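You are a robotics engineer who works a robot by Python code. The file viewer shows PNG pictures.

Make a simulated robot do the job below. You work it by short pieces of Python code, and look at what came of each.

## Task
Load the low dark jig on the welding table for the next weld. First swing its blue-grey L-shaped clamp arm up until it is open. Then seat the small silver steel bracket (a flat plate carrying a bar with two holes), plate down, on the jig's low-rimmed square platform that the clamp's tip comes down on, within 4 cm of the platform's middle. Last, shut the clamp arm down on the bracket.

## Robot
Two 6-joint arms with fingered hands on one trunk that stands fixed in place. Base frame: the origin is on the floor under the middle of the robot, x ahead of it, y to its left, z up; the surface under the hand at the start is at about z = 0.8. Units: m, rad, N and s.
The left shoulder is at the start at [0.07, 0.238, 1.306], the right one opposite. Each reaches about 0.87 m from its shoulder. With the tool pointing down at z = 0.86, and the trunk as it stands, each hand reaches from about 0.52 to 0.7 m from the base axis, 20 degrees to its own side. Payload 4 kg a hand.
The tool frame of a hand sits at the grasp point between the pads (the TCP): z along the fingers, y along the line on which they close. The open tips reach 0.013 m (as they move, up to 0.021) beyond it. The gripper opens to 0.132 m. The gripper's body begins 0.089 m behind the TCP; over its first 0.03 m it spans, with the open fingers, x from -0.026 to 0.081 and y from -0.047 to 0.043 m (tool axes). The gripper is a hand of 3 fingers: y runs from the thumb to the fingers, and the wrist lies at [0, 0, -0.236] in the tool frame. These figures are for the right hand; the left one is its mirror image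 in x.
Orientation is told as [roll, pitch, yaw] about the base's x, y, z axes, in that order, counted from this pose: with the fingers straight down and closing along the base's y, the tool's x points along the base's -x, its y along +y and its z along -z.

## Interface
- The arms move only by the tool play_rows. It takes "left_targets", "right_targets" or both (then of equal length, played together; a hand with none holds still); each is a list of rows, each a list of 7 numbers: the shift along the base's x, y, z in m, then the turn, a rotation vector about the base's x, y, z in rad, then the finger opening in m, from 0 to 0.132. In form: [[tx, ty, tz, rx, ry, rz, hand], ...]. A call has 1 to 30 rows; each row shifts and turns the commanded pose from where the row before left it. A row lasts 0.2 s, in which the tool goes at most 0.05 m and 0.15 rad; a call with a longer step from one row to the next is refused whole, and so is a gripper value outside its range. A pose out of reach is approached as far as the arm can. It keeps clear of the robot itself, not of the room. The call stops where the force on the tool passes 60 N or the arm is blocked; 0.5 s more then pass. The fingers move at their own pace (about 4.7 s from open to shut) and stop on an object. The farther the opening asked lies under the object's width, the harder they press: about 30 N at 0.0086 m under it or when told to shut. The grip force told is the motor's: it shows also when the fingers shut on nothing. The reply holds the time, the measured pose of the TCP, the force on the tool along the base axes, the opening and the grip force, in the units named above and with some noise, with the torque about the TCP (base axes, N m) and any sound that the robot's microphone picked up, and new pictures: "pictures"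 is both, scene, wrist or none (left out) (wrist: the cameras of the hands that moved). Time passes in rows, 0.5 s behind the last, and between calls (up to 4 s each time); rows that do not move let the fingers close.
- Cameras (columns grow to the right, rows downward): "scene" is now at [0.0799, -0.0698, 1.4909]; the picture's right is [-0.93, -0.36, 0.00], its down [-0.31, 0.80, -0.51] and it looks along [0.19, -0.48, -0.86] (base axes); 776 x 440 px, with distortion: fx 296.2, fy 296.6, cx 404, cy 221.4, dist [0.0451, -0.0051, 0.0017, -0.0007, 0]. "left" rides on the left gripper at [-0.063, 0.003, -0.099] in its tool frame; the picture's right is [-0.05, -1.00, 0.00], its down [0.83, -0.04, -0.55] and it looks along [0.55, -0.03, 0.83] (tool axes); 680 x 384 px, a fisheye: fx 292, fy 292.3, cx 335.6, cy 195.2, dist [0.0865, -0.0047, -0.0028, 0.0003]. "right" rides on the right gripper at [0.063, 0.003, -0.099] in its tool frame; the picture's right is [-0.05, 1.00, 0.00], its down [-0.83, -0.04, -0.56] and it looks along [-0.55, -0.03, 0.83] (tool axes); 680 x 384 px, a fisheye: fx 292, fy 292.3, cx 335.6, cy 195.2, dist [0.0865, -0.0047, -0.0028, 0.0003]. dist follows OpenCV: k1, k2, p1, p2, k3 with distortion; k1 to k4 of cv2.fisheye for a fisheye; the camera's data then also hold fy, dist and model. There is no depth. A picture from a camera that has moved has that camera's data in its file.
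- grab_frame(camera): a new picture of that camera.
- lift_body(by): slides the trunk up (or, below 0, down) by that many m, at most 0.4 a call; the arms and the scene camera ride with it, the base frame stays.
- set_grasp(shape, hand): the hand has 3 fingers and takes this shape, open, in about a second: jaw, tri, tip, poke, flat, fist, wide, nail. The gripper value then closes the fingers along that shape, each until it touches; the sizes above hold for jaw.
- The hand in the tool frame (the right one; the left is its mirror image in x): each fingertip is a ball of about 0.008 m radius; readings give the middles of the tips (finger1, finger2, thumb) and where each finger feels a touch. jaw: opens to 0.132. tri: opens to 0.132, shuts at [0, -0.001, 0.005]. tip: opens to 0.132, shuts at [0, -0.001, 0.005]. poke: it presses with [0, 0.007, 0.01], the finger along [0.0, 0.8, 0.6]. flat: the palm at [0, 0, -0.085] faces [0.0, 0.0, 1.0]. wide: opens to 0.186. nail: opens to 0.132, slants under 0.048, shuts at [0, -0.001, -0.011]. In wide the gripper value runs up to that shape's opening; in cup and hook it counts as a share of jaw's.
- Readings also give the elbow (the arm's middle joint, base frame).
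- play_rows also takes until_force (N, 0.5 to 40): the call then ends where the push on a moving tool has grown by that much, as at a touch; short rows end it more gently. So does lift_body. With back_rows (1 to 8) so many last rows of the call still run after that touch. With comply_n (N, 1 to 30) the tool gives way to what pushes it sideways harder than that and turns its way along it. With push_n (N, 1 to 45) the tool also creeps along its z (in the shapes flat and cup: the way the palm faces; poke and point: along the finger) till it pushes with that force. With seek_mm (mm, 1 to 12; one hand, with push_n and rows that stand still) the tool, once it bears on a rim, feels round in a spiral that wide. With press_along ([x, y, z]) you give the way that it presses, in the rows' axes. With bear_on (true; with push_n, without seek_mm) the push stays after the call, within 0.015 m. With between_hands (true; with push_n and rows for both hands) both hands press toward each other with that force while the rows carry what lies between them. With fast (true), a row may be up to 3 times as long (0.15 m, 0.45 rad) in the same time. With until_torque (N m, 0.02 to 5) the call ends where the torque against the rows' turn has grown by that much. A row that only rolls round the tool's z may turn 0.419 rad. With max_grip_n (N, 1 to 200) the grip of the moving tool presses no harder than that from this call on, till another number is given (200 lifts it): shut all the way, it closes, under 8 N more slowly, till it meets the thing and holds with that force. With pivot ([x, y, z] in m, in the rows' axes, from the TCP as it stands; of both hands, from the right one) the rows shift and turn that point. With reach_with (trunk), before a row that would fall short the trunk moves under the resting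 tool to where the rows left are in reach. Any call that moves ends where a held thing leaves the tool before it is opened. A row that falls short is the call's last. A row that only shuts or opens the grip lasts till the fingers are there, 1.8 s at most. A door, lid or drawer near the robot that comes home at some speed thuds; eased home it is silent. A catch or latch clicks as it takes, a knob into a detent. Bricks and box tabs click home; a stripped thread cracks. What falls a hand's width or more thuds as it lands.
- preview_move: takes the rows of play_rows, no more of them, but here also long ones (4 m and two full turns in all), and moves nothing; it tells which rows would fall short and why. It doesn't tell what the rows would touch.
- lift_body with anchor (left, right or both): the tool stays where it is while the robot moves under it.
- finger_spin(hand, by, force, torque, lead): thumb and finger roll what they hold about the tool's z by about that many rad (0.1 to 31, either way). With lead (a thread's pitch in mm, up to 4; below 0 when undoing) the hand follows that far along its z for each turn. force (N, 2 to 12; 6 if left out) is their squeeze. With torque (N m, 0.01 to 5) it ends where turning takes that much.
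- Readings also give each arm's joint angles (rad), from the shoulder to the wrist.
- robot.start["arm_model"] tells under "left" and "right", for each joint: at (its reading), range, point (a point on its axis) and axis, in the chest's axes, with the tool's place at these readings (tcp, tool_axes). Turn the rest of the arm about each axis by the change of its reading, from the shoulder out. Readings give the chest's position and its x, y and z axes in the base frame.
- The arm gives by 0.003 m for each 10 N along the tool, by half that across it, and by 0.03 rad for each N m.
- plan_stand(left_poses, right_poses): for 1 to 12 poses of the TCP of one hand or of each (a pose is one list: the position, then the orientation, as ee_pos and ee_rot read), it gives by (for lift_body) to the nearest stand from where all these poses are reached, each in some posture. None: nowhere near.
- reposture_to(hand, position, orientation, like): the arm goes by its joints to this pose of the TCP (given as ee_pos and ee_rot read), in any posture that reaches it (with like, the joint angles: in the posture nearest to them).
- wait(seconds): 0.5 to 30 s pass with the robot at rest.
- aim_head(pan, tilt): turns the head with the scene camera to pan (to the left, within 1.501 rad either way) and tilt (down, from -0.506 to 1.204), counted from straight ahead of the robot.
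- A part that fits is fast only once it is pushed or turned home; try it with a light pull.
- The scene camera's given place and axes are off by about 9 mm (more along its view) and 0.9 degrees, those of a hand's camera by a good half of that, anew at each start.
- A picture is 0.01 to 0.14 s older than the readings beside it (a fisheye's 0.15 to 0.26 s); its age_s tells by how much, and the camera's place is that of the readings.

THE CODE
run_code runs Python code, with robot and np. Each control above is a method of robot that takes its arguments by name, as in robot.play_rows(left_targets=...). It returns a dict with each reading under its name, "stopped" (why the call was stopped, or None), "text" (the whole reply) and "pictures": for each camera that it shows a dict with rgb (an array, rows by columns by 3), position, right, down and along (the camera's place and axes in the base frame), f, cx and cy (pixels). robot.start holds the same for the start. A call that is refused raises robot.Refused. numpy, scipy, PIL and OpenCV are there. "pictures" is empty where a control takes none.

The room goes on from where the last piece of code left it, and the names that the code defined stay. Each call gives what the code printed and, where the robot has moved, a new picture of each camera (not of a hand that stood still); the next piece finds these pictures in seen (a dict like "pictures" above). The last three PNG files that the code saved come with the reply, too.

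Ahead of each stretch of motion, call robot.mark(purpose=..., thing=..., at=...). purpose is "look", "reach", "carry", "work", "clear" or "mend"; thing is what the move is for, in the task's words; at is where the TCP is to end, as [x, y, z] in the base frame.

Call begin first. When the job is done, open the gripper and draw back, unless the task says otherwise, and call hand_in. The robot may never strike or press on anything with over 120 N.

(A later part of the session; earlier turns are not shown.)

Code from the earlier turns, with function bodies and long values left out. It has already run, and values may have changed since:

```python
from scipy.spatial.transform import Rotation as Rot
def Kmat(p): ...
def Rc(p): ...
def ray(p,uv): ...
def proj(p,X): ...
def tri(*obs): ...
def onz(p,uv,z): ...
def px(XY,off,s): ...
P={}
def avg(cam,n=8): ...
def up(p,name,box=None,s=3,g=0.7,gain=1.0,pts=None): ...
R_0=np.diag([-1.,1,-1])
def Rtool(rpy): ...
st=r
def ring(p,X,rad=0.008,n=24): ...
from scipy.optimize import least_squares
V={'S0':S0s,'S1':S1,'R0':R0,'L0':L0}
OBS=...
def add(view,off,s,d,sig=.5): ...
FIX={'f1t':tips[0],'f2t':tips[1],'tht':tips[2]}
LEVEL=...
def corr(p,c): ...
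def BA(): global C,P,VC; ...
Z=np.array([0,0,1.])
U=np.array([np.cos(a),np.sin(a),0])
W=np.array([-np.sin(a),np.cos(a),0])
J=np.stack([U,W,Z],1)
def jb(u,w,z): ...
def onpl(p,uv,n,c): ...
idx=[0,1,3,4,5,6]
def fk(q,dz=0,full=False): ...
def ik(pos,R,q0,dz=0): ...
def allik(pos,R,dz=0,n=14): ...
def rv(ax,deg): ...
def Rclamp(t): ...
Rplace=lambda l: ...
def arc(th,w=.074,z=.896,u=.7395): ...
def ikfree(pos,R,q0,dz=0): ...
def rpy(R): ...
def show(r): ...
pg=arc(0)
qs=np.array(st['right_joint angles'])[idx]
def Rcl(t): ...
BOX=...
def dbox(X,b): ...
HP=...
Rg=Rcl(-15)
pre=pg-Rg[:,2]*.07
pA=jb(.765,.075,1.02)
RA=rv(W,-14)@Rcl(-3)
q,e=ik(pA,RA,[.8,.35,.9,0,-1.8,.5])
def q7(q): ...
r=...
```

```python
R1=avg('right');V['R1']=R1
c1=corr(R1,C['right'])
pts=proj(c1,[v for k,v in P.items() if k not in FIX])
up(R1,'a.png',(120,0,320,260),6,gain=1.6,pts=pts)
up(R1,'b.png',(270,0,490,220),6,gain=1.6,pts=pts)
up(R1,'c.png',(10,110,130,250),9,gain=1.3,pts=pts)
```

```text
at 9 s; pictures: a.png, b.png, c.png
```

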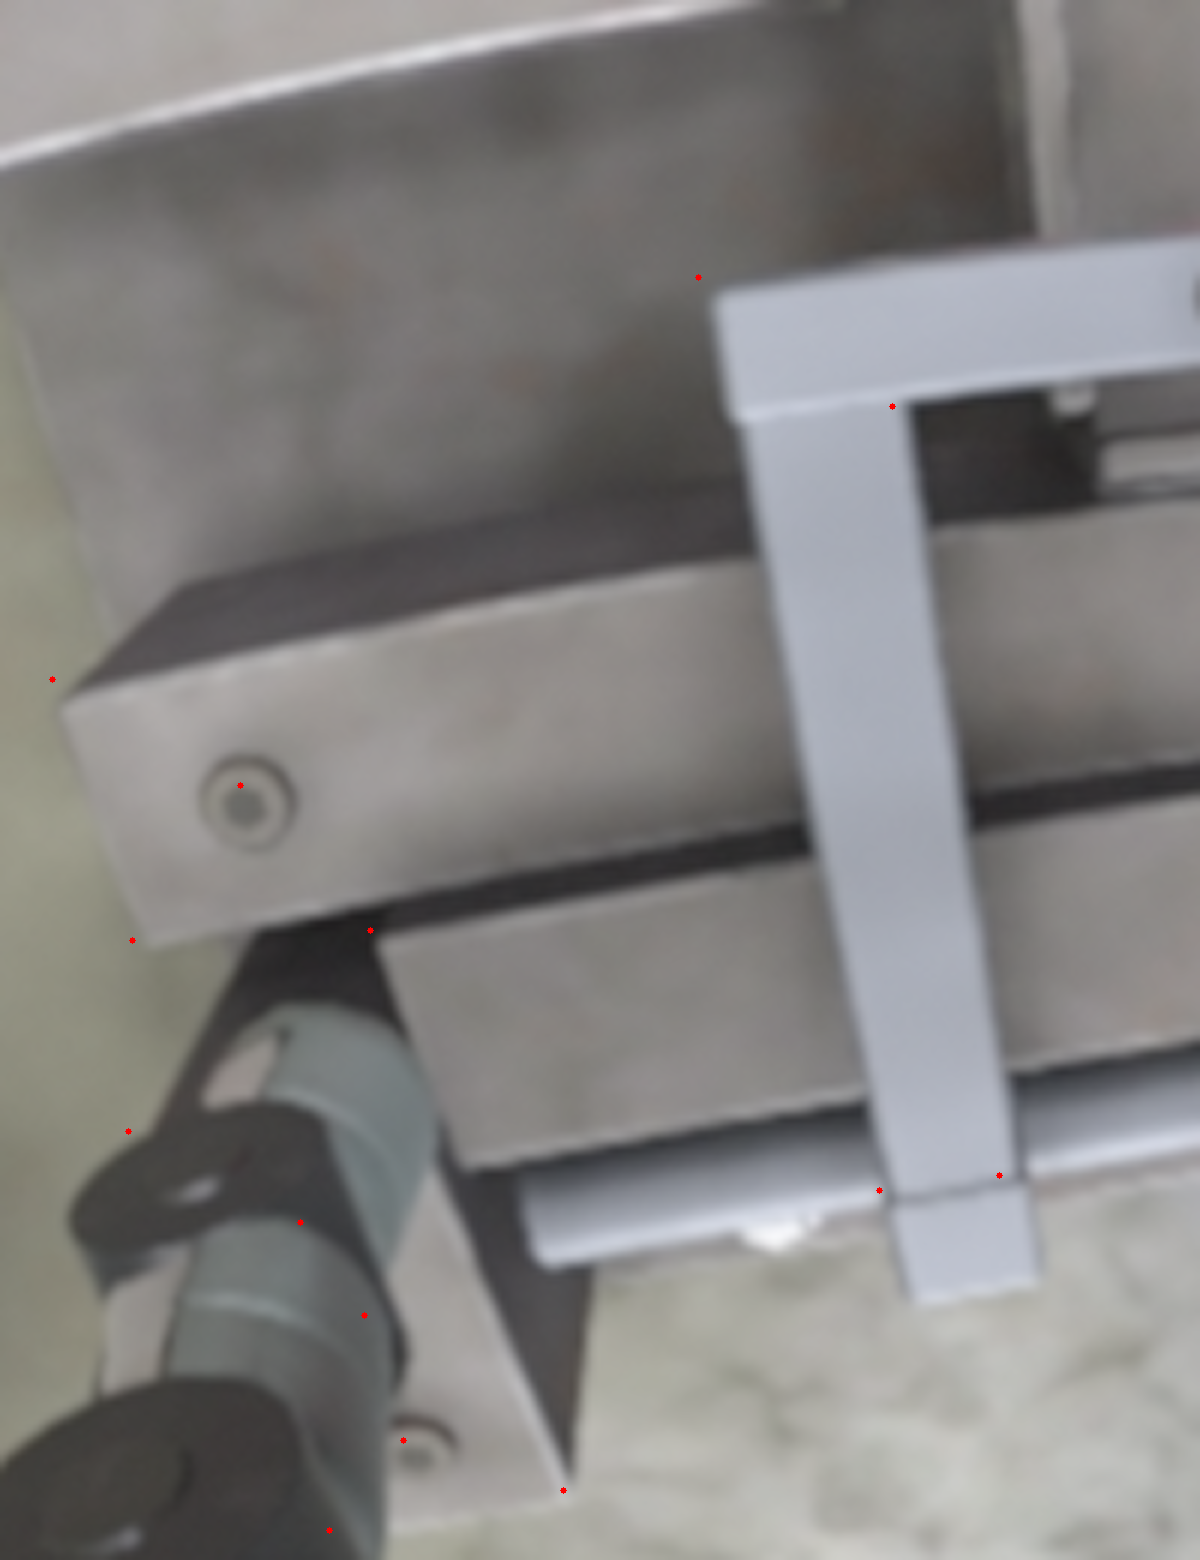

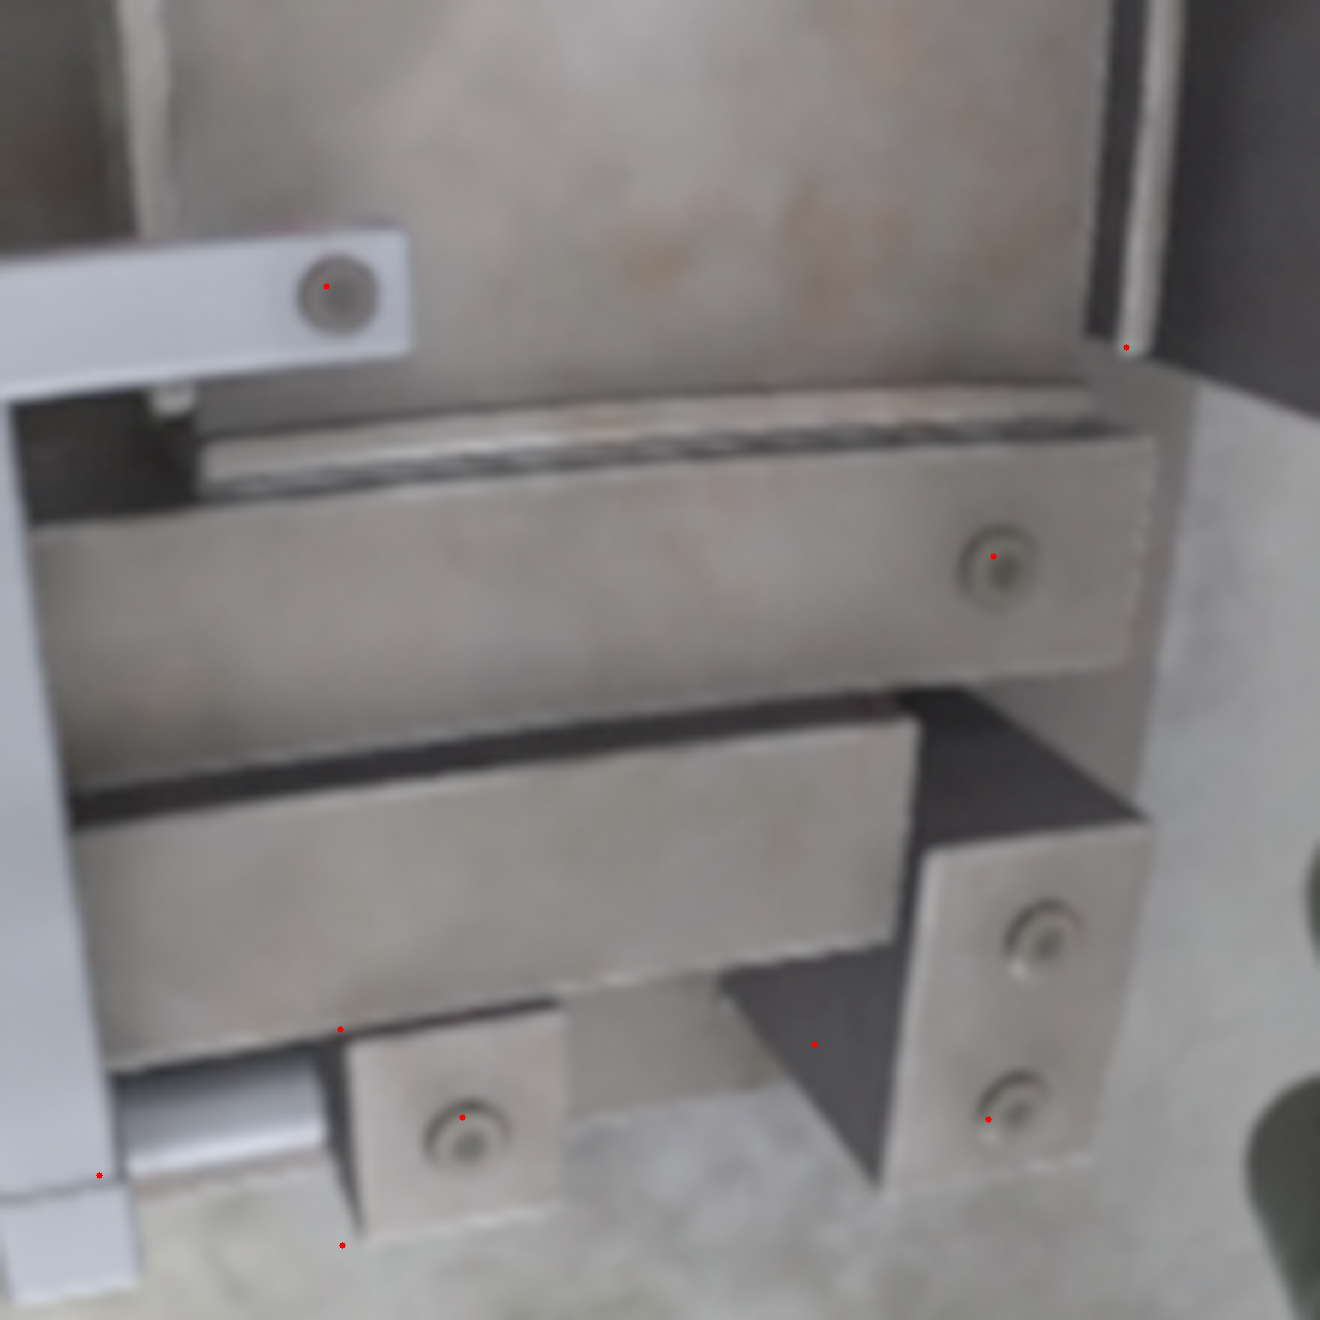

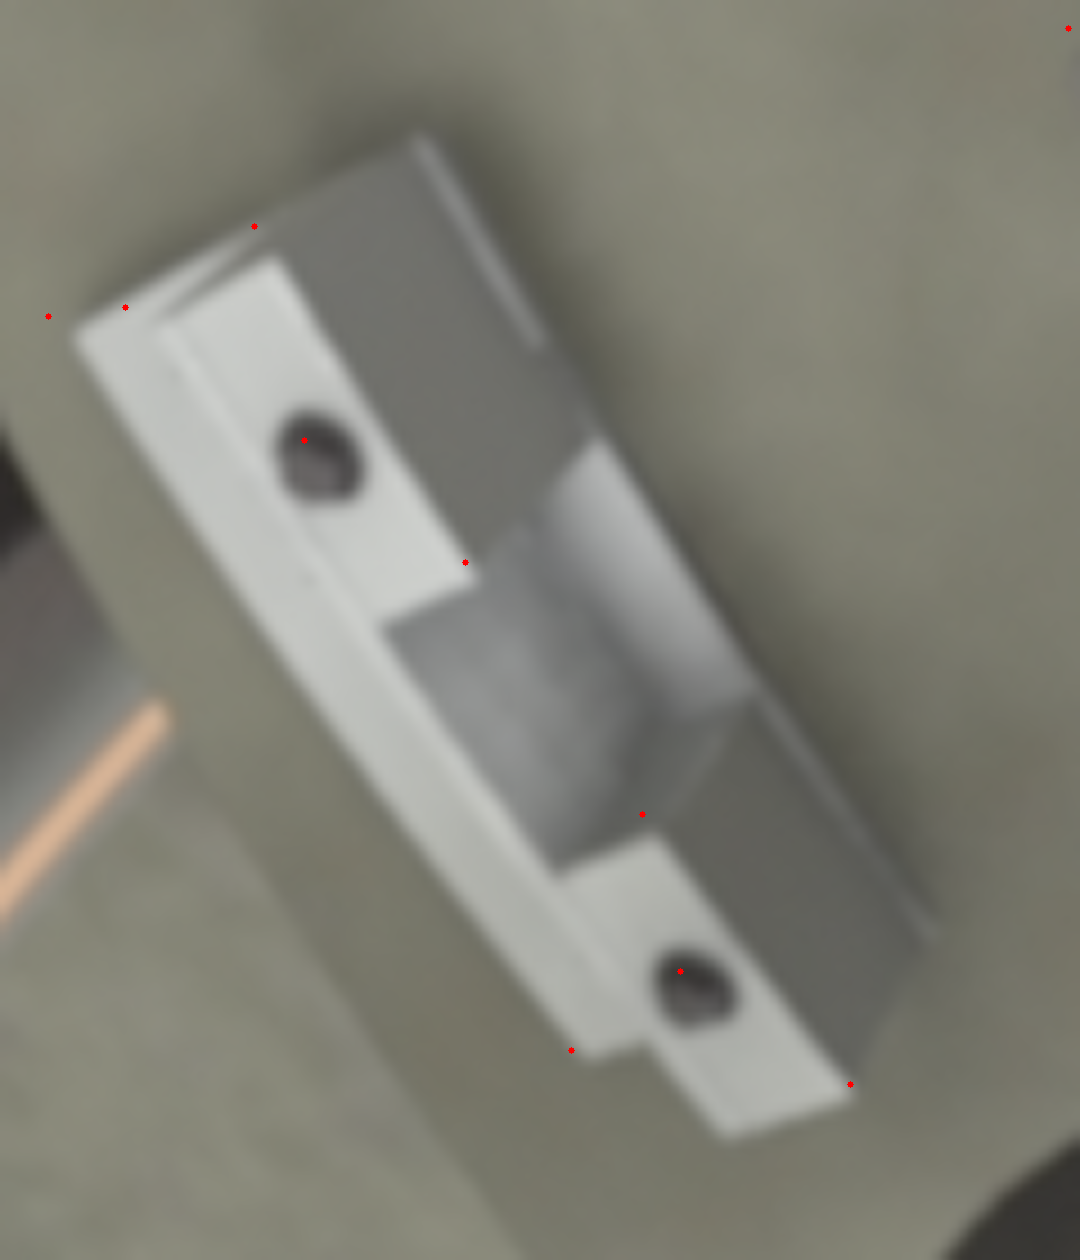

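```python
add('R1',(120,0),6,dict(elbow=(714,294),inner=(908,400),bar1=(246,806),barL=(62,706),barR=(147,948),midL=(378,940),armN=(893,1200),armF=(1025,1184),hbR2=(572,1497),h2=(416,1457)),.6)
add('R1',(270,0),6,dict(tiphole=(338,295),bar2=(1003,570),sbL=(347,1043),sbR=(362,1240),h3=(469,1144),far=(1017,1113),rimF_R=(1134,355)),.6)
add('R1',(10,110),9,dict(holeL=(319,457),holeR=(695,988),plL=(70,335),plR=(590,1064),topFL=(275,255),topNL=(152,328),topFR=(856,1101),nFL=(481,580),nFR=(655,830),topNR=(725,1141),nNL=(381,629),nNR=(556,878)),.5)
add('S1',(400,255),14,dict(topNR=(943,337)))
add('R0',(350,0),8,dict(nNL=(649,354),nNR=(469,200)))
LEVEL+=[['barL','barR'],['sbL','sbR'],['armN','armF']]
LEVEL[7]+=['topNL','topNR','nNL','nNR']
BA()
for k,v in P.items(): print(k,v,v@J)
c1=VC['R1']
for nm,xy,uu in (('shaft end near',(532,1220),.665),('shaft end far',(1220,1095),.787)):
    print(nm,onpl(c1,px(xy,(120,0),6),U,uu)@J)
for nm,xy,zz in (('far rim foot',(1088,335),.872),('far rim foot',(1110,10),.872),('near rim in',(168,50),.88),('near rim out',(122,50),.88),('near rim end',(175,412),.88),('side rim in',(205,440),.88),('side rim out',(205,482),.88),('side rim in',(1090,385),.88),('leg end',(410,230),.903),('leg end',(413,350),.903),('hub end',(138,1283),.904)):
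    print(nm,onz(c1,px(xy,(270,0),6),zz)@J)
for nm,xy,zz in (('W rim foot',(975,1000),.872),('W rim foot',(560,1290),.872),('W rim top in',(980,1008),.88),('W rim top in',(568,1305),.88),('far rim foot',(400,1200),.872),('far rim top',(400,1222),.88)):
    print(nm,onz(VC['R0'],px(xy,(240,120),8),zz)@J)
```

```text
cost 35.58316418160189 195 {'scene': array([ 0.0096, -0.0036,  0.0184,  0.0005,  0.0083,  0.0013]), 'right': array([ 0.001 ,  0.0015, -0.0001,  0.0012,  0.0007, -0.0036]), 'left': array([-0.0012, -0.0008,  0.0042,  0.0011, -0.0083, -0.0012])}
armF [ 0.5246 -0.536   0.9051] [ 0.75   -0.008   0.9051]
armN [ 0.5114 -0.5223  0.9046] [ 0.731  -0.0077  0.9046]
bar1 [ 0.5018 -0.4182  0.8764] [0.6505 0.0592 0.8764]
bar2 [ 0.6787 -0.5961  0.8762] [0.9014 0.0584 0.8762]
barL [ 0.4996 -0.3881  0.8736] [0.6277 0.0788 0.8736]
barR [ 0.4712 -0.4147  0.8734] [0.6264 0.0399 0.8734]
base1 [ 0.5943 -0.6902  0.8205] [ 0.9083 -0.0678  0.8205]
base2 [ 0.8732 -0.4119  0.8205] [0.9087 0.3262 0.8205]
bb1 [ 0.6352 -0.3897  0.8866] [0.7247 0.1736 0.8866]
bb2 [ 0.5763 -0.3302  0.8867] [0.641  0.174  0.8867]
bb3 [ 0.6115 -0.295   0.8866] [0.641  0.2238 0.8866]
bb4 [ 0.6704 -0.3545  0.8868] [0.7248 0.2234 0.8868]
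bbc [ 0.541  -0.3306  0.8846] [0.6163 0.1488 0.8846]
bbc2 [ 0.6348 -0.4238  0.8845] [0.7486 0.1492 0.8845]
bolt [ 0.7572 -0.4335  0.8985] [0.8419 0.2289 0.8985]
cL [ 0.676  -0.1884  0.8151] [0.6112 0.3448 0.8151]
cR [ 0.3767 -0.4869  0.8153] [ 0.6107 -0.0779  0.8153]
elbow [ 0.5997 -0.4334  0.8996] [0.7306 0.1176 0.8996]
f1 [ 0.7519 -0.5631  0.9855] [0.9299 0.1335 0.9855]
f2 [ 0.7574 -0.5663  0.9268] [0.936  0.1351 0.9268]
far [ 0.6165 -0.6631  0.8979] [ 0.9048 -0.033   0.8979]
h1 [ 0.4552 -0.4553  0.8974] [ 0.6438 -0.0001  0.8974]
h2 [ 0.4236 -0.4873  0.8976] [ 0.6441 -0.045   0.8976]
h3 [ 0.5545 -0.5843  0.8938] [ 0.8053 -0.0211  0.8938]
hbL [ 0.454  -0.4271  0.8933] [0.6231 0.019  0.8933]
hbR [ 0.3947 -0.4856  0.8934] [ 0.6225 -0.0643  0.8934]
hbR2 [ 0.4247 -0.5156  0.8935] [ 0.6649 -0.0642  0.8935]
holeL [ 0.3848 -0.3138  0.8397] [0.494  0.0502 0.8397]
holeR [ 0.3335 -0.3802  0.8398] [ 0.5047 -0.0331  0.8398]
inner [ 0.6031 -0.4591  0.9004] [0.7511 0.1018 0.9004]
midL [ 0.4982 -0.4437  0.8853] [0.666  0.0386 0.8853]
nFL [ 0.3787 -0.3377  0.8385] [0.5066 0.029  0.8385]
nFR [ 0.3547 -0.3687  0.8384] [ 0.5116 -0.0099  0.8384]
nNL [ 0.3644 -0.3264  0.8388] [0.4885 0.0268 0.8388]
nNR [ 0.3399 -0.3577  0.8389] [ 0.4933 -0.0126  0.8389]
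p1 [ 0.6759 -0.4189  0.8784] [0.7741 0.1817 0.8784]
p2 [ 0.7743 -0.5232  0.8816] [0.9174 0.1776 0.8816]
plL [ 0.3501 -0.2573  0.8042] [0.4295 0.0657 0.8042]
plR [ 0.2695 -0.3617  0.8042] [ 0.4463 -0.0652  0.8042]
rimF_L [ 0.7671 -0.5245  0.8855] [0.9133 0.1715 0.8855]
rimF_R [ 0.7163 -0.5843  0.8794] [0.9197 0.0933 0.8794]
sbL [ 0.5561 -0.558   0.8897] [ 0.7878 -0.0014  0.8897]
sbR [ 0.529 -0.585  0.89 ] [ 0.7877 -0.0395  0.89  ]
t1 [ 0.7859 -0.5612  1.0267] [0.9526 0.1588 1.0267]
t2 [ 0.7499 -0.5973  1.0266] [0.9526 0.1079 1.0266]
tiphole [ 0.637  -0.4811  0.9025] [0.7906 0.1102 0.9025]
topFL [ 0.4072 -0.3009  0.8386] [0.5007 0.0751 0.8386]
topFR [ 0.3257 -0.4062  0.8386] [ 0.5175 -0.0569  0.8386]
topNL [ 0.3878 -0.2867  0.8383] [0.4769 0.0715 0.8383]
topNR [ 0.3072 -0.3904  0.8388] [ 0.4933 -0.0588  0.8388]
f1t [ 0.381  -0.3798  1.137 ] [0.538  0.0009 1.137 ]
f2t [ 0.4049 -0.3802  1.1366] [0.5552 0.0175 1.1366]
tht [ 0.3934 -0.5278  1.138 ] [ 0.6514 -0.0951  1.138 ]
shaft end near [ 0.665  -0.0307  0.8584]
shaft end far [ 0.787  -0.0271  0.864 ]
far rim foot [0.9157 0.0951 0.872 ]
far rim foot [0.9148 0.1448 0.872 ]
near rim in [0.776  0.1397 0.88  ]
near rim out [0.7704 0.1402 0.88  ]
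near rim end [0.7727 0.0939 0.88  ]
side rim in [0.7763 0.0897 0.88  ]
side rim out [0.7757 0.084  0.88  ]
side rim in [0.9114 0.0889 0.88  ]
leg end [0.7995 0.1173 0.903 ]
leg end [0.7992 0.103  0.903 ]
hub end [ 0.7498 -0.0283  0.904 ]
W rim foot [0.7812 0.1834 0.872 ]
W rim foot [0.9177 0.1785 0.872 ]
W rim top in [0.7772 0.1801 0.88  ]
W rim top in [0.9129 0.1777 0.88  ]
far rim foot [0.9183 0.1303 0.872 ]
far rim top [0.9166 0.1302 0.88  ]
at 9 s; pictures: none, as the robot has not moved
```

```python
sil=[('R1',px(xy,(120,0),6)) for xy in((560,1268),(720,1236),(1040,1176),(1215,1143))]+[('R0',px(xy,(240,120),8)) for xy in((520,28),(335,250),(600,82),(392,308),(155,455),(232,508))]+[('S1',px(xy,(380,125),11)) for xy in((890,800),(881,910))]
def fs(x):
    out=[]
    for v,uv in sil:
        o,d=ray(VC[v],uv);n=np.cross(d,U);n/=np.linalg.norm(n);out.append(abs((jb(0,x[0],x[1])-o)@n)-x[2])
    return out
s=least_squares(fs,[-.016,.869,.009]);print(s.x,s.fun)
from scipy.spatial.transform import Slerp
cmd=[pA.copy(),RA.copy()]
def mkrows(path,start=None):
    p,R=start or cmd;rows=[]
    for p2,R2,w in path:
        rows.append([float(x) for x in np.r_[p2-p,Rot.from_matrix(R2@R.T).as_rotvec(),w]]);p,R=p2,R2
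    return rows
def seg(p0,R0_,p1,R1_,n,w,ease=True):
    d=Rot.from_matrix(R1_@R0_.T).as_rotvec();out=[]
    for i in range(1,n+1):
        s=i/n
        if ease: s=s*s*(3-2*s)
        out.append((p0+(p1-p0)*s,Rot.from_rotvec(d*s).as_matrix()@R0_,w))
    return out
def meas(r): return np.array(r['right_ee_pos']),Rtool(r['right_ee_rot'])
def play(path,**kw):
    global r
    r=robot.play_rows(right_targets=mkrows(path),**kw)
    if r['stopped'] or 'comply_n' in kw or 'push_n' in kw: cmd[:]=meas(r)
    else: cmd[:]=[path[-1][0].copy(),path[-1][1].copy()]
    show(r);p,R=meas(r);print('  err jig',(p-path[-1][0])@J,Rot.from_matrix(R@path[-1][1].T).as_rotvec()@J)
    ex=[l for l in r['text'].splitlines() if not l.startswith(('left_','right_','time','chest','trunk','head'))]
    if ex: print(ex)
    return r
pg=jb(.741,.074,.895);Rg=Rcl(-12)
pB=pg-Rg[:,2]*.032
path=seg(*cmd,pB,Rg,16,.042)
print(robot.preview_move(right_targets=mkrows(path))['text'])
play(path)
```

```text
[-0.0188  0.8764  0.008 ] [ 0.0001 -0.0002 -0.0003 -0.0005  0.0004 -0.0011 -0.0007 -0.0009 -0.0007  0.0017  0.0014  0.0007]
every row is in reach
right fingertips at the last pose, as now bent (base frame): [[0.641, -0.512, 0.919], [0.625, -0.528, 0.924], [0.528, -0.414, 0.922]]
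stopped None t 12.8
  right_ee_pos [0.5818, -0.4668, 0.9261]
  right_ee_rot [0.002, -0.21, -2.359]
  right_contact_force [-0.5, -0.4, -0.4]
  right_ft_torque [0.02, 0.01, 0.0]
  right_width 0.0421
  right_finger_force 0.1
  right_shape tip
  right_fingertips [[0.0117, 0.0289, 0.0044], [-0.012, 0.0291, 0.0046], [-0.0002, -0.0309, 0.0046]]
  right_joint angles [0.817, 0.375, 0.0, 0.934, 0.073, -1.881, 0.515]
  right_elbow [0.3073, -0.3542, 1.1211]
  chest position [0.0036, 0.0006, 1.3051]
  jig [0.7415 0.0813 0.9261]
  err jig [ 0.0005  0.0007 -0.0002] [-0.0006 -0.002  -0.0024]
["right joints allow a turn about the tool's z of: [2.443, -3.491]"]
at 13 s; pictures: scene, right
```

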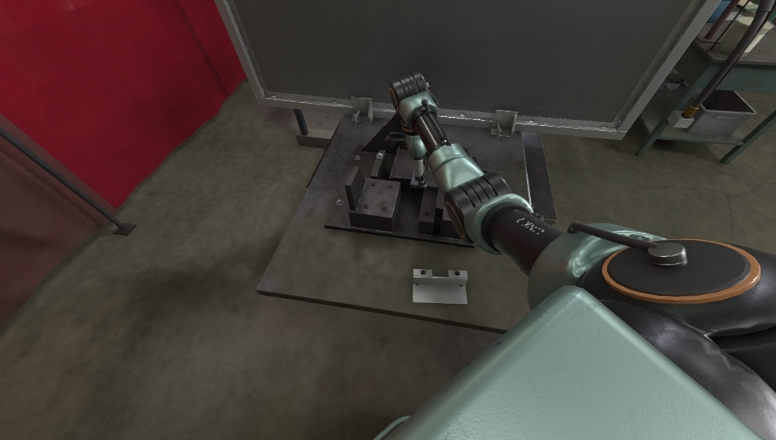

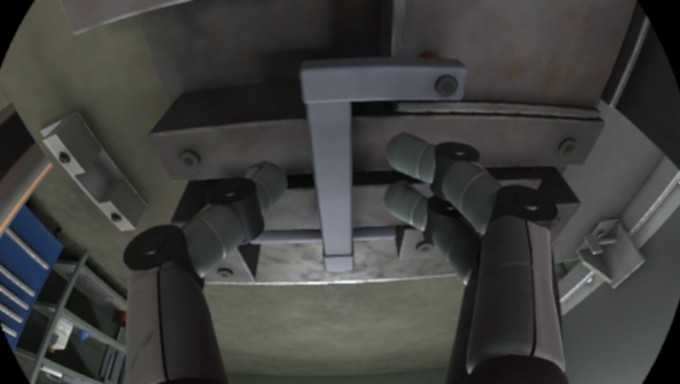

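```python
R2=avg('right');V['R2']=R2
c2=corr(R2,C['right'])
pts=proj(c2,[v for k,v in P.items() if k not in FIX])
up(R2,'a.png',(280,0,630,180),4,gain=1.6,pts=pts)
up(R2,'b.png',(140,120,460,300),5,gain=1.6,pts=pts)
up(R2,'c.png',(30,100,160,240),9,gain=1.3,pts=pts)
```

```text
at 13 s; pictures: a.png, b.png, c.png
```

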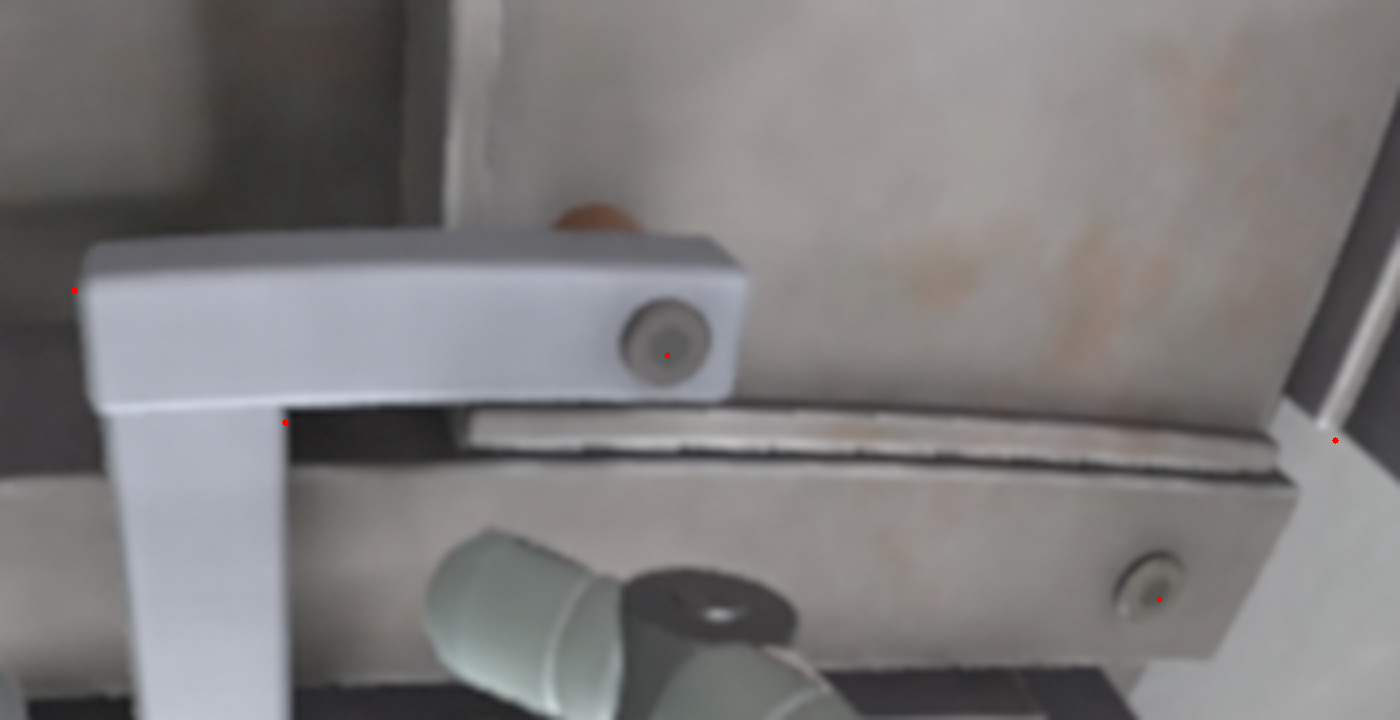

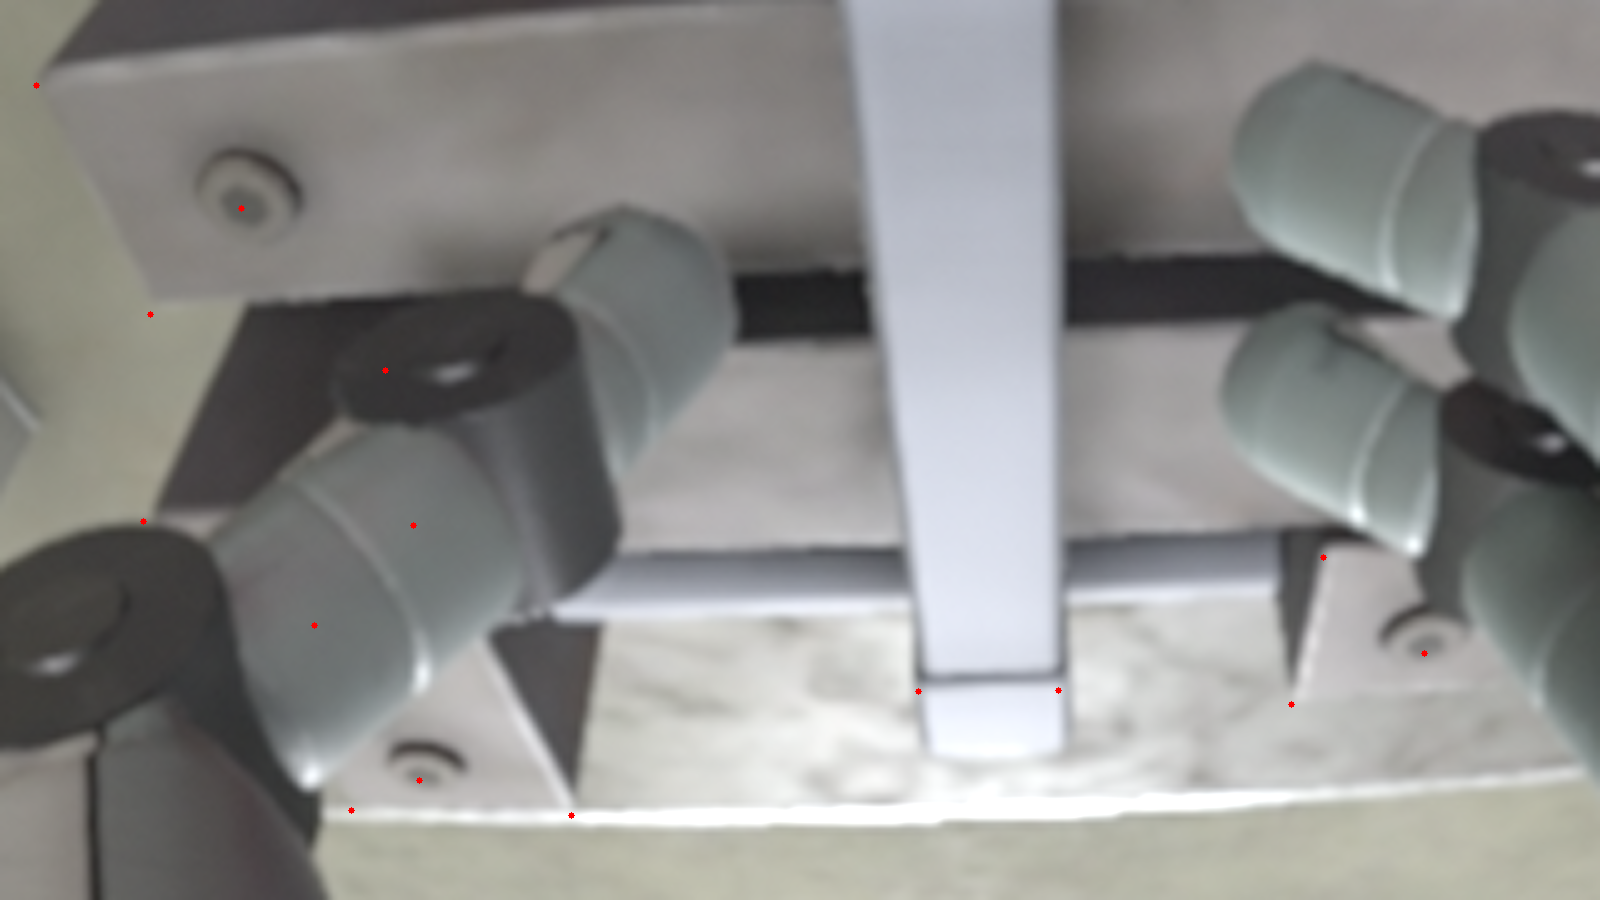

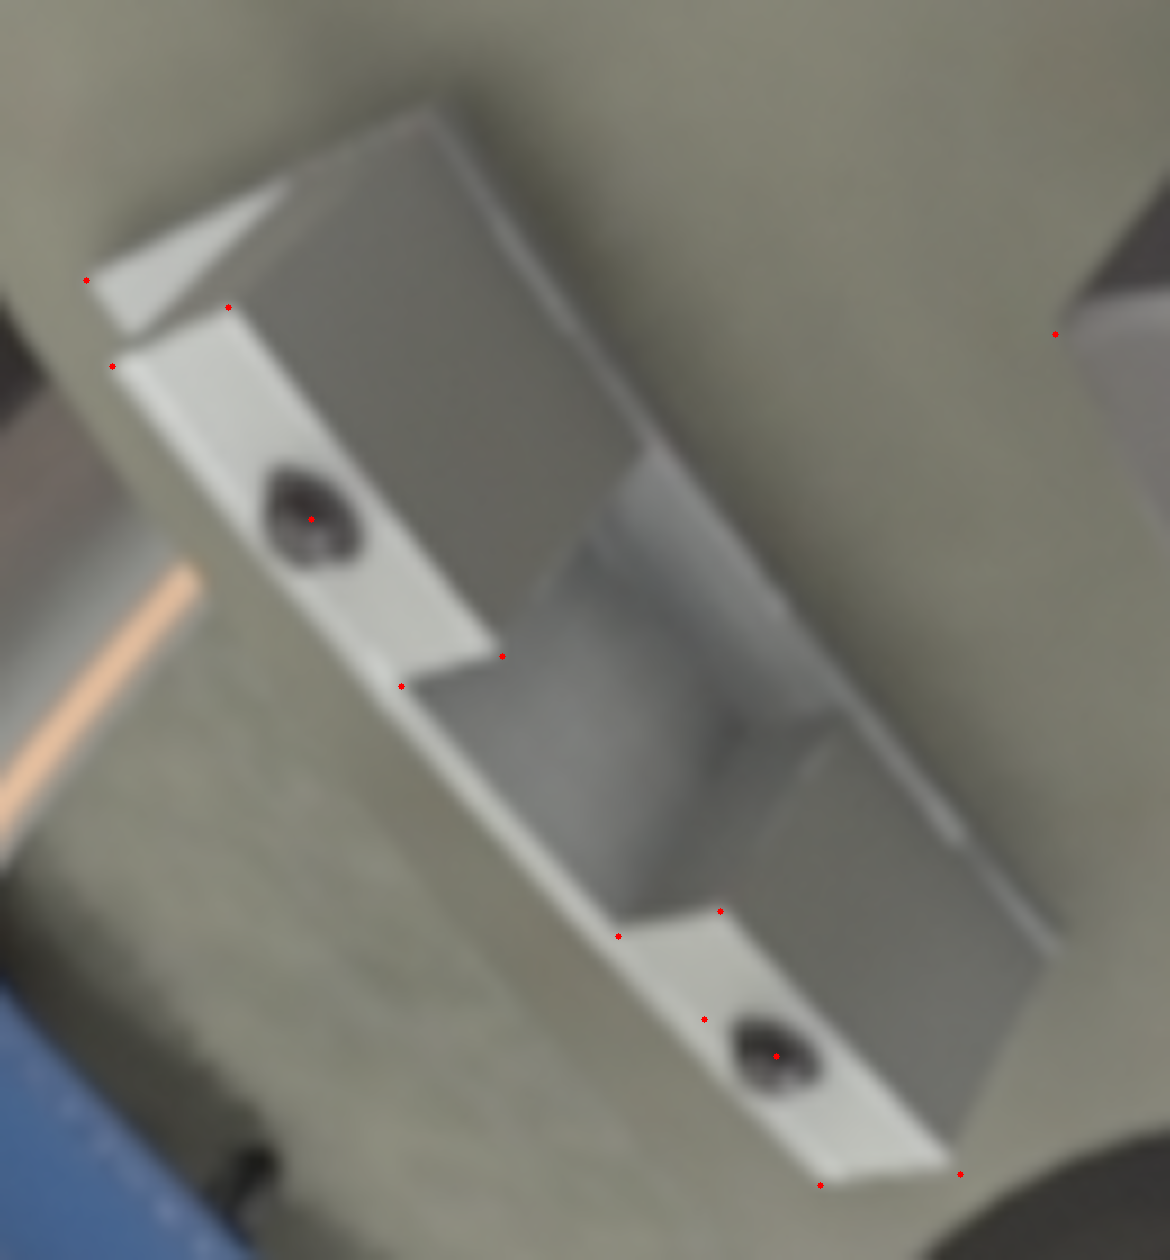

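```python
add('R2',(280,0),4,dict(elbow=(82,281),inner=(287,407),tiphole=(669,343),bar2=(1156,590),rimF_R=(1323,428),legE1=(750,272),legE2=(733,400),rimFoot=(1283,397),sideR=(1272,440),sideL=(468,410)),.7)
add('R1',(270,0),6,dict(legE1=(410,229),legE2=(414,352),rimFoot=(1086,335),sideR=(1090,385),sideL=(203,440)),.7)
add('R2',(140,120),5,dict(bar1=(243,205),barL=(43,72),barR=(154,303),armN=(920,683),armF=(1064,680),h3=(1430,645),sbL=(1326,547),sbR=(1295,700),h2=(422,775),hbR2=(573,812),hbL=(152,513)),.7)
add('R2',(30,100),9,dict(holeL=(312,517),holeR=(776,1054),plL=(85,278),topFL=(230,303),topNL=(113,364),topFR=(956,1168),topNR=(824,1186),nFL=(503,652),nFR=(722,908),nNL=(408,683),nNR=(617,927),cR=(1060,325)),.6)
BA()
for k in ('armF','armN','elbow','inner','legE1','legE2','tiphole','rimFoot','rimF_R','sideR','sideL','p1','sbL','sbR','holeL','holeR','plL','plR','topFL','topFR','topNL','topNR','nFL','nFR','nNL','nNR'): print(k,P[k],P[k]@J)
sil+=[('R2',px(xy,(140,120),5)) for xy in((620,619),(880,611),(1090,603),(1265,594))]
s=least_squares(fs,[-.016,.869,.009]);print(s.x,s.fun)
print('leg bottom',onpl(VC['R2'],px((708,236),(280,0),4),U,P['legE1']@U)@J,onpl(VC['R2'],px((400,229),(280,0),4),W,.118)@J)
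print('copper',onpl(VC['R2'],px((598,203),(280,0),4),U,.791)@J)
H=s.x[:2]
def arc(th,w=.075,z=.899,u=.7415): return jb(u,*H)+rv(U,th)@jb(0,w-H[0],z-H[1])
q=np.array(r['right_joint angles'])[idx]
for th in range(0,121,10):
    q,e=ikfree(arc(th),Rcl(th-12),q);print(th,arc(th)@J,np.round(q,2),round(e,4))
```

```text
cost 518.5876692403933 256 {'scene': array([ 0.009 , -0.0043,  0.0167, -0.0016,  0.0092,  0.0016]), 'right': array([ 0.001 ,  0.0017,  0.    ,  0.0027,  0.0006, -0.0022]), 'left': array([-0.0014, -0.001 ,  0.0046,  0.0012, -0.0095, -0.0015])}
  big S1 cR [-28.9774  17.6864]
  big R0 cR [67.3019  1.9491]
  big R2 cR [ 1.2947 37.2723]
armF [ 0.5247 -0.5365  0.9037] [ 0.7504 -0.0083  0.9037]
armN [ 0.5113 -0.5226  0.9034] [ 0.7311 -0.008   0.9034]
elbow [ 0.6001 -0.4337  0.8982] [0.731  0.1176 0.8982]
inner [ 0.6035 -0.4592  0.8984] [0.7514 0.102  0.8984]
legE1 [ 0.6491 -0.4841  0.8959] [0.8013 0.1167 0.8959]
legE2 [ 0.6388 -0.494   0.8984] [0.801  0.1024 0.8984]
tiphole [ 0.6375 -0.4816  0.9008] [0.7913 0.1103 0.9008]
rimFoot [ 0.7153 -0.5822  0.8684] [0.9174 0.0941 0.8684]
rimF_R [ 0.7173 -0.5858  0.8762] [0.9214 0.0929 0.8762]
sideR [ 0.7107 -0.5888  0.869 ] [0.9189 0.0862 0.869 ]
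sideL [ 0.6117 -0.4863  0.8745] [0.7764 0.0887 0.8745]
p1 [ 0.677  -0.4192  0.8763] [0.7751 0.1823 0.8763]
sbL [ 0.5562 -0.5585  0.8883] [ 0.7882 -0.0017  0.8883]
sbR [ 0.529  -0.5856  0.8889] [ 0.7881 -0.04    0.8889]
holeL [ 0.3846 -0.3134  0.8387] [0.4935 0.0503 0.8387]
holeR [ 0.3331 -0.3799  0.8387] [ 0.5042 -0.0331  0.8387]
plL [ 0.3498 -0.2565  0.803 ] [0.4287 0.066  0.803 ]
plR [ 0.269  -0.3612  0.8028] [ 0.4456 -0.0652  0.8028]
topFL [ 0.407  -0.3004  0.8375] [0.5002 0.0754 0.8375]
topFR [ 0.3252 -0.4057  0.8374] [ 0.5168 -0.0569  0.8374]
topNL [ 0.3876 -0.2862  0.8373] [0.4764 0.0717 0.8373]
topNR [ 0.3067 -0.3903  0.8377] [ 0.4928 -0.0591  0.8377]
nFL [ 0.3785 -0.3373  0.8373] [0.5061 0.0291 0.8373]
nFR [ 0.3544 -0.3684  0.8373] [ 0.5111 -0.0099  0.8373]
nNL [ 0.3642 -0.3262  0.8377] [0.4882 0.0269 0.8377]
nNR [ 0.3397 -0.3572  0.8376] [ 0.4927 -0.0124  0.8376]
[-0.019   0.8739  0.0082] [ 0.0008  0.0004  0.0003  0.0002  0.0001 -0.0013 -0.0006 -0.0008 -0.0008  0.0017  0.0014  0.0007 -0.0004 -0.0005 -0.0005 -0.0006]
leg bottom [0.8013 0.1159 0.8829] [0.7644 0.118  0.888 ]
copper [0.791  0.1159 0.872 ]
0 [0.7415 0.075  0.899 ] [ 0.8   0.37  0.85  0.07 -1.8   0.51] 0.0
10 [0.7415 0.0692 0.9149] [ 0.7   0.48  1.05  0.34 -1.81  0.54] 0.0
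20 [0.7415 0.0607 0.9296] [ 0.6   0.61  1.18  0.63 -1.76  0.58] 0.0
30 [0.7415 0.0499 0.9426] [ 0.49  0.74  1.25  0.93 -1.64  0.61] 0.0
40 [0.7415 0.0369 0.9536] [ 0.36  0.88  1.28  1.24 -1.48  0.58] 0.0
50 [0.7415 0.0222 0.9621] [ 0.22  1.01  1.27  1.55 -1.3   0.47] 0.0
60 [0.7415 0.0063 0.9679] [ 0.1   1.09  1.21  1.88 -1.18  0.28] 0.0
70 [ 0.7415 -0.0104  0.9708] [ 0.03  1.11  1.11  2.17 -1.17  0.04] 0.0
80 [ 0.7415 -0.0274  0.9708] [ 0.04  1.06  0.95  2.36 -1.27 -0.16] 0.0
90 [ 0.7415 -0.0441  0.9679] [ 0.17  0.97  0.69  2.42 -1.46 -0.31] 0.0
100 [ 0.7415 -0.0601  0.9621] [ 0.48  0.88  0.19  2.31 -1.75 -0.51] 0.0056
110 [ 0.7415 -0.0747  0.9537] [ 0.39  0.85  0.19  2.5  -1.77 -0.54] 0.0259
120 [ 0.7415 -0.0878  0.9428] [ 0.33  0.82  0.19  2.68 -1.8  -0.55] 0.0474
at 13 s; pictures: none, as the robot has not moved
```

```python
OBS[:]=[o for o in OBS if not(o[0]=='R2' and o[1]=='cR')]
BA();s=least_squares(fs,[-.016,.869,.009]);H=s.x[:2];print(s.x,P['inner']@J,P['armN']@J)
pg=jb(.741,.075,.898);Rg=Rcl(-11)
robot.mark(purpose="reach",thing="clamp arm",at=pg.tolist())
path=seg(*cmd,pg,Rg,5,.032)+[(pg,Rg,.032),(pg,Rg,.010)]
play(path)
```

```text
cost 48.15860818563516 254 {'scene': array([ 0.0087, -0.0039,  0.0173, -0.0011,  0.0095,  0.0018]), 'right': array([ 0.0008,  0.0018, -0.0001,  0.0034,  0.0009, -0.0023]), 'left': array([-0.0014, -0.0009,  0.0048,  0.0012, -0.0095, -0.0016])}
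[-0.019   0.8737  0.0082] [0.7513 0.1021 0.8983] [ 0.731  -0.008   0.9033]
stopped None t 15.2
  right_ee_pos [0.577, -0.4704, 0.8962]
  right_ee_rot [-0.004, -0.195, -2.356]
  right_contact_force [-2.6, 1.4, -0.6]
  right_mean force [-1.24, 0.97, 0.14]
  right_ft_torque [0.0, -0.04, 0.01]
  right_width 0.0202
  right_finger_force 29.7
  right_shape tip
  right_fingertips [[0.012, 0.0152, 0.0038], [-0.0113, 0.0144, 0.0042], [0.0004, -0.0164, 0.0033]]
  right_touch [[0.0117, 0.0089, 0.0039], [-0.0122, 0.0097, 0.004], [-0.0002, -0.0112, 0.0032]]
  right_joint angles [0.785, 0.38, 0.0, 0.89, 0.101, -1.808, 0.517]
  right_elbow [0.3001, -0.3555, 1.1173]
  chest position [0.003, 0.0008, 1.3051]
  jig [0.7406 0.0754 0.8962]
  err jig [-0.0004  0.0004 -0.0018] [-0.003   0.0039 -0.0006]
["right joints allow a turn about the tool's z of: [2.443, -3.491]"]
at 15 s; pictures: scene, right
```

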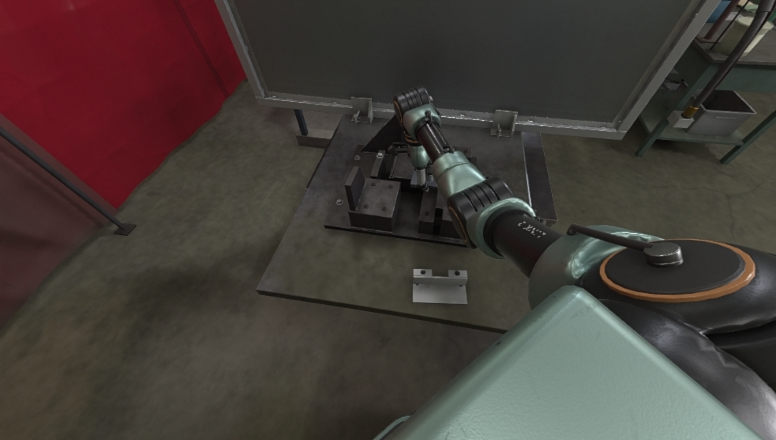

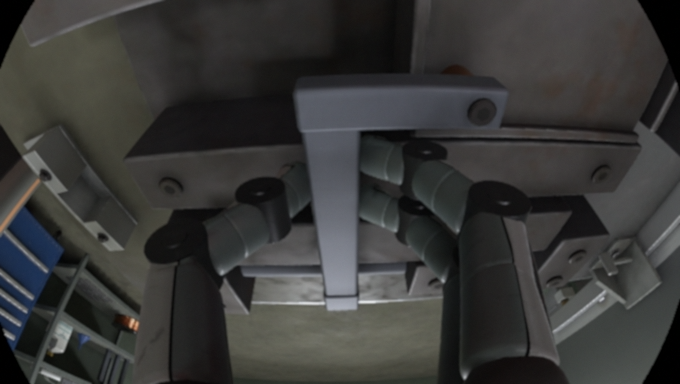

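```python
def arc(th,w=.075,z=.8975,u=.741): return jb(u,*H)+rv(U,th)@jb(0,w-H[0],z-H[1])
G0=seen['right']
robot.mark(purpose="work",thing="clamp arm",at=arc(90).tolist())
path=[(arc(t),Rcl(t-11),.010) for t in np.arange(4,61,4)]
play(path,until_force=14)
p,R=meas(r);print('angle',np.degrees(Rot.from_matrix(R@Rg.T).as_rotvec()@U),'force jig',np.array(r['right_contact_force'])@J,'torque',np.array(r['right_ft_torque'])@J)
```

```text
stopped stopped in row 3 (right hand): the force on the tool changed by as much as was asked; the commanded pose now lies on the row's line, as far along as the tool got t 16.4
  right_ee_pos [0.5753, -0.4692, 0.8994]
  right_ee_rot [-0.003, -0.096, -2.35]
  right_contact_force [0.7, 1.2, -0.4]
  right_ft_torque [-0.06, -0.06, -0.01]
  right_width 0.0193
  right_finger_force 29.9
  right_shape tip
  right_fingertips [[0.0126, 0.0165, 0.0042], [-0.0113, 0.0144, 0.0042], [0.0002, -0.0152, 0.0028]]
  right_touch [[0.0124, 0.0114, 0.0039], [-0.0113, 0.01, 0.0032], [-0.0004, -0.0103, 0.0033]]
  right_joint angles [0.717, 0.433, 0.0, 1.0, 0.246, -1.805, 0.529]
  right_elbow [0.2839, -0.37, 1.1062]
  chest position [0.0048, -0.0003, 1.3044]
  jig [0.7386 0.075  0.8994]
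  err jig [-0.0024  0.0676 -0.0676] [-0.9512 -0.0001  0.0069]
["right joints allow a turn about the tool's z of: [2.443, -3.491]", "stopped in row 3 (right hand): the force on the tool changed by as much as was asked; the commanded pose now lies on the row's line, as far along as the tool got"]
angle 5.4990551570313375 force jig [-0.3536  1.3435 -0.4   ] torque [-0.     -0.0849 -0.01  ]
at 16 s; pictures: scene, right
```

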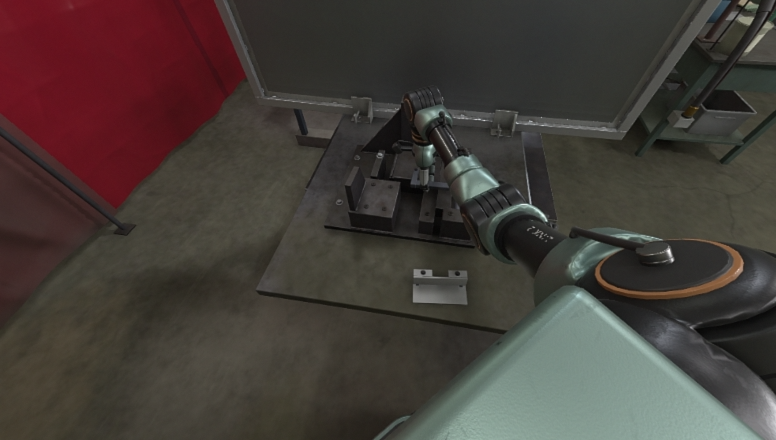

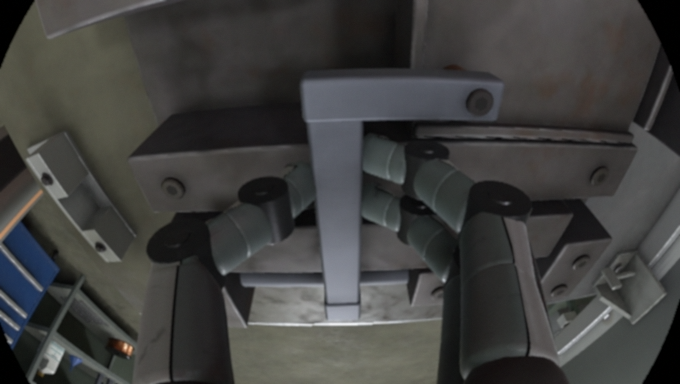

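```python
def ang(X,X0):
    a=X@J;b=X0@J
    return np.degrees(np.arctan2(a[2]-H[1],a[1]-H[0])-np.arctan2(b[2]-H[1],b[1]-H[0])),np.hypot(a[2]-H[1],a[1]-H[0])-np.hypot(b[2]-H[1],b[1]-H[0])
G1=avg('right',4)
for G,uv in((G0,(483,112)),(G1,(480,101.5))):
    X=onpl(corr(G,C['right']),uv,U,P['tiphole']@U);print(X@J,ang(X,P['tiphole']))
def clamp_pts(th,names=('elbow','inner','tiphole','legE1','legE2','armN','armF')):
    h=jb(0,*H);return np.array([h+rv(U,th)@(P[n]-h) for n in names])
fixed=[P[k] for k in('bar1','bar2','barL','barR','h3','rimFoot','holeL','holeR','far')]
up(G0,'a.png',(120,50,650,330),3,gain=1.6,pts=proj(corr(G0,C['right']),np.vstack([clamp_pts(0),fixed])))
up(G1,'b.png',(120,50,650,330),3,gain=1.6,pts=proj(corr(G1,C['right']),np.vstack([clamp_pts(0),fixed])))
```

```text
[0.7913 0.111  0.9022] (np.float64(0.572954253932915), np.float64(0.0009148792889701052))
[0.7913 0.1108 0.9019] (np.float64(0.45115158077772), np.float64(0.0006312941259027371))
at 16 s; pictures: a.png, b.png
```

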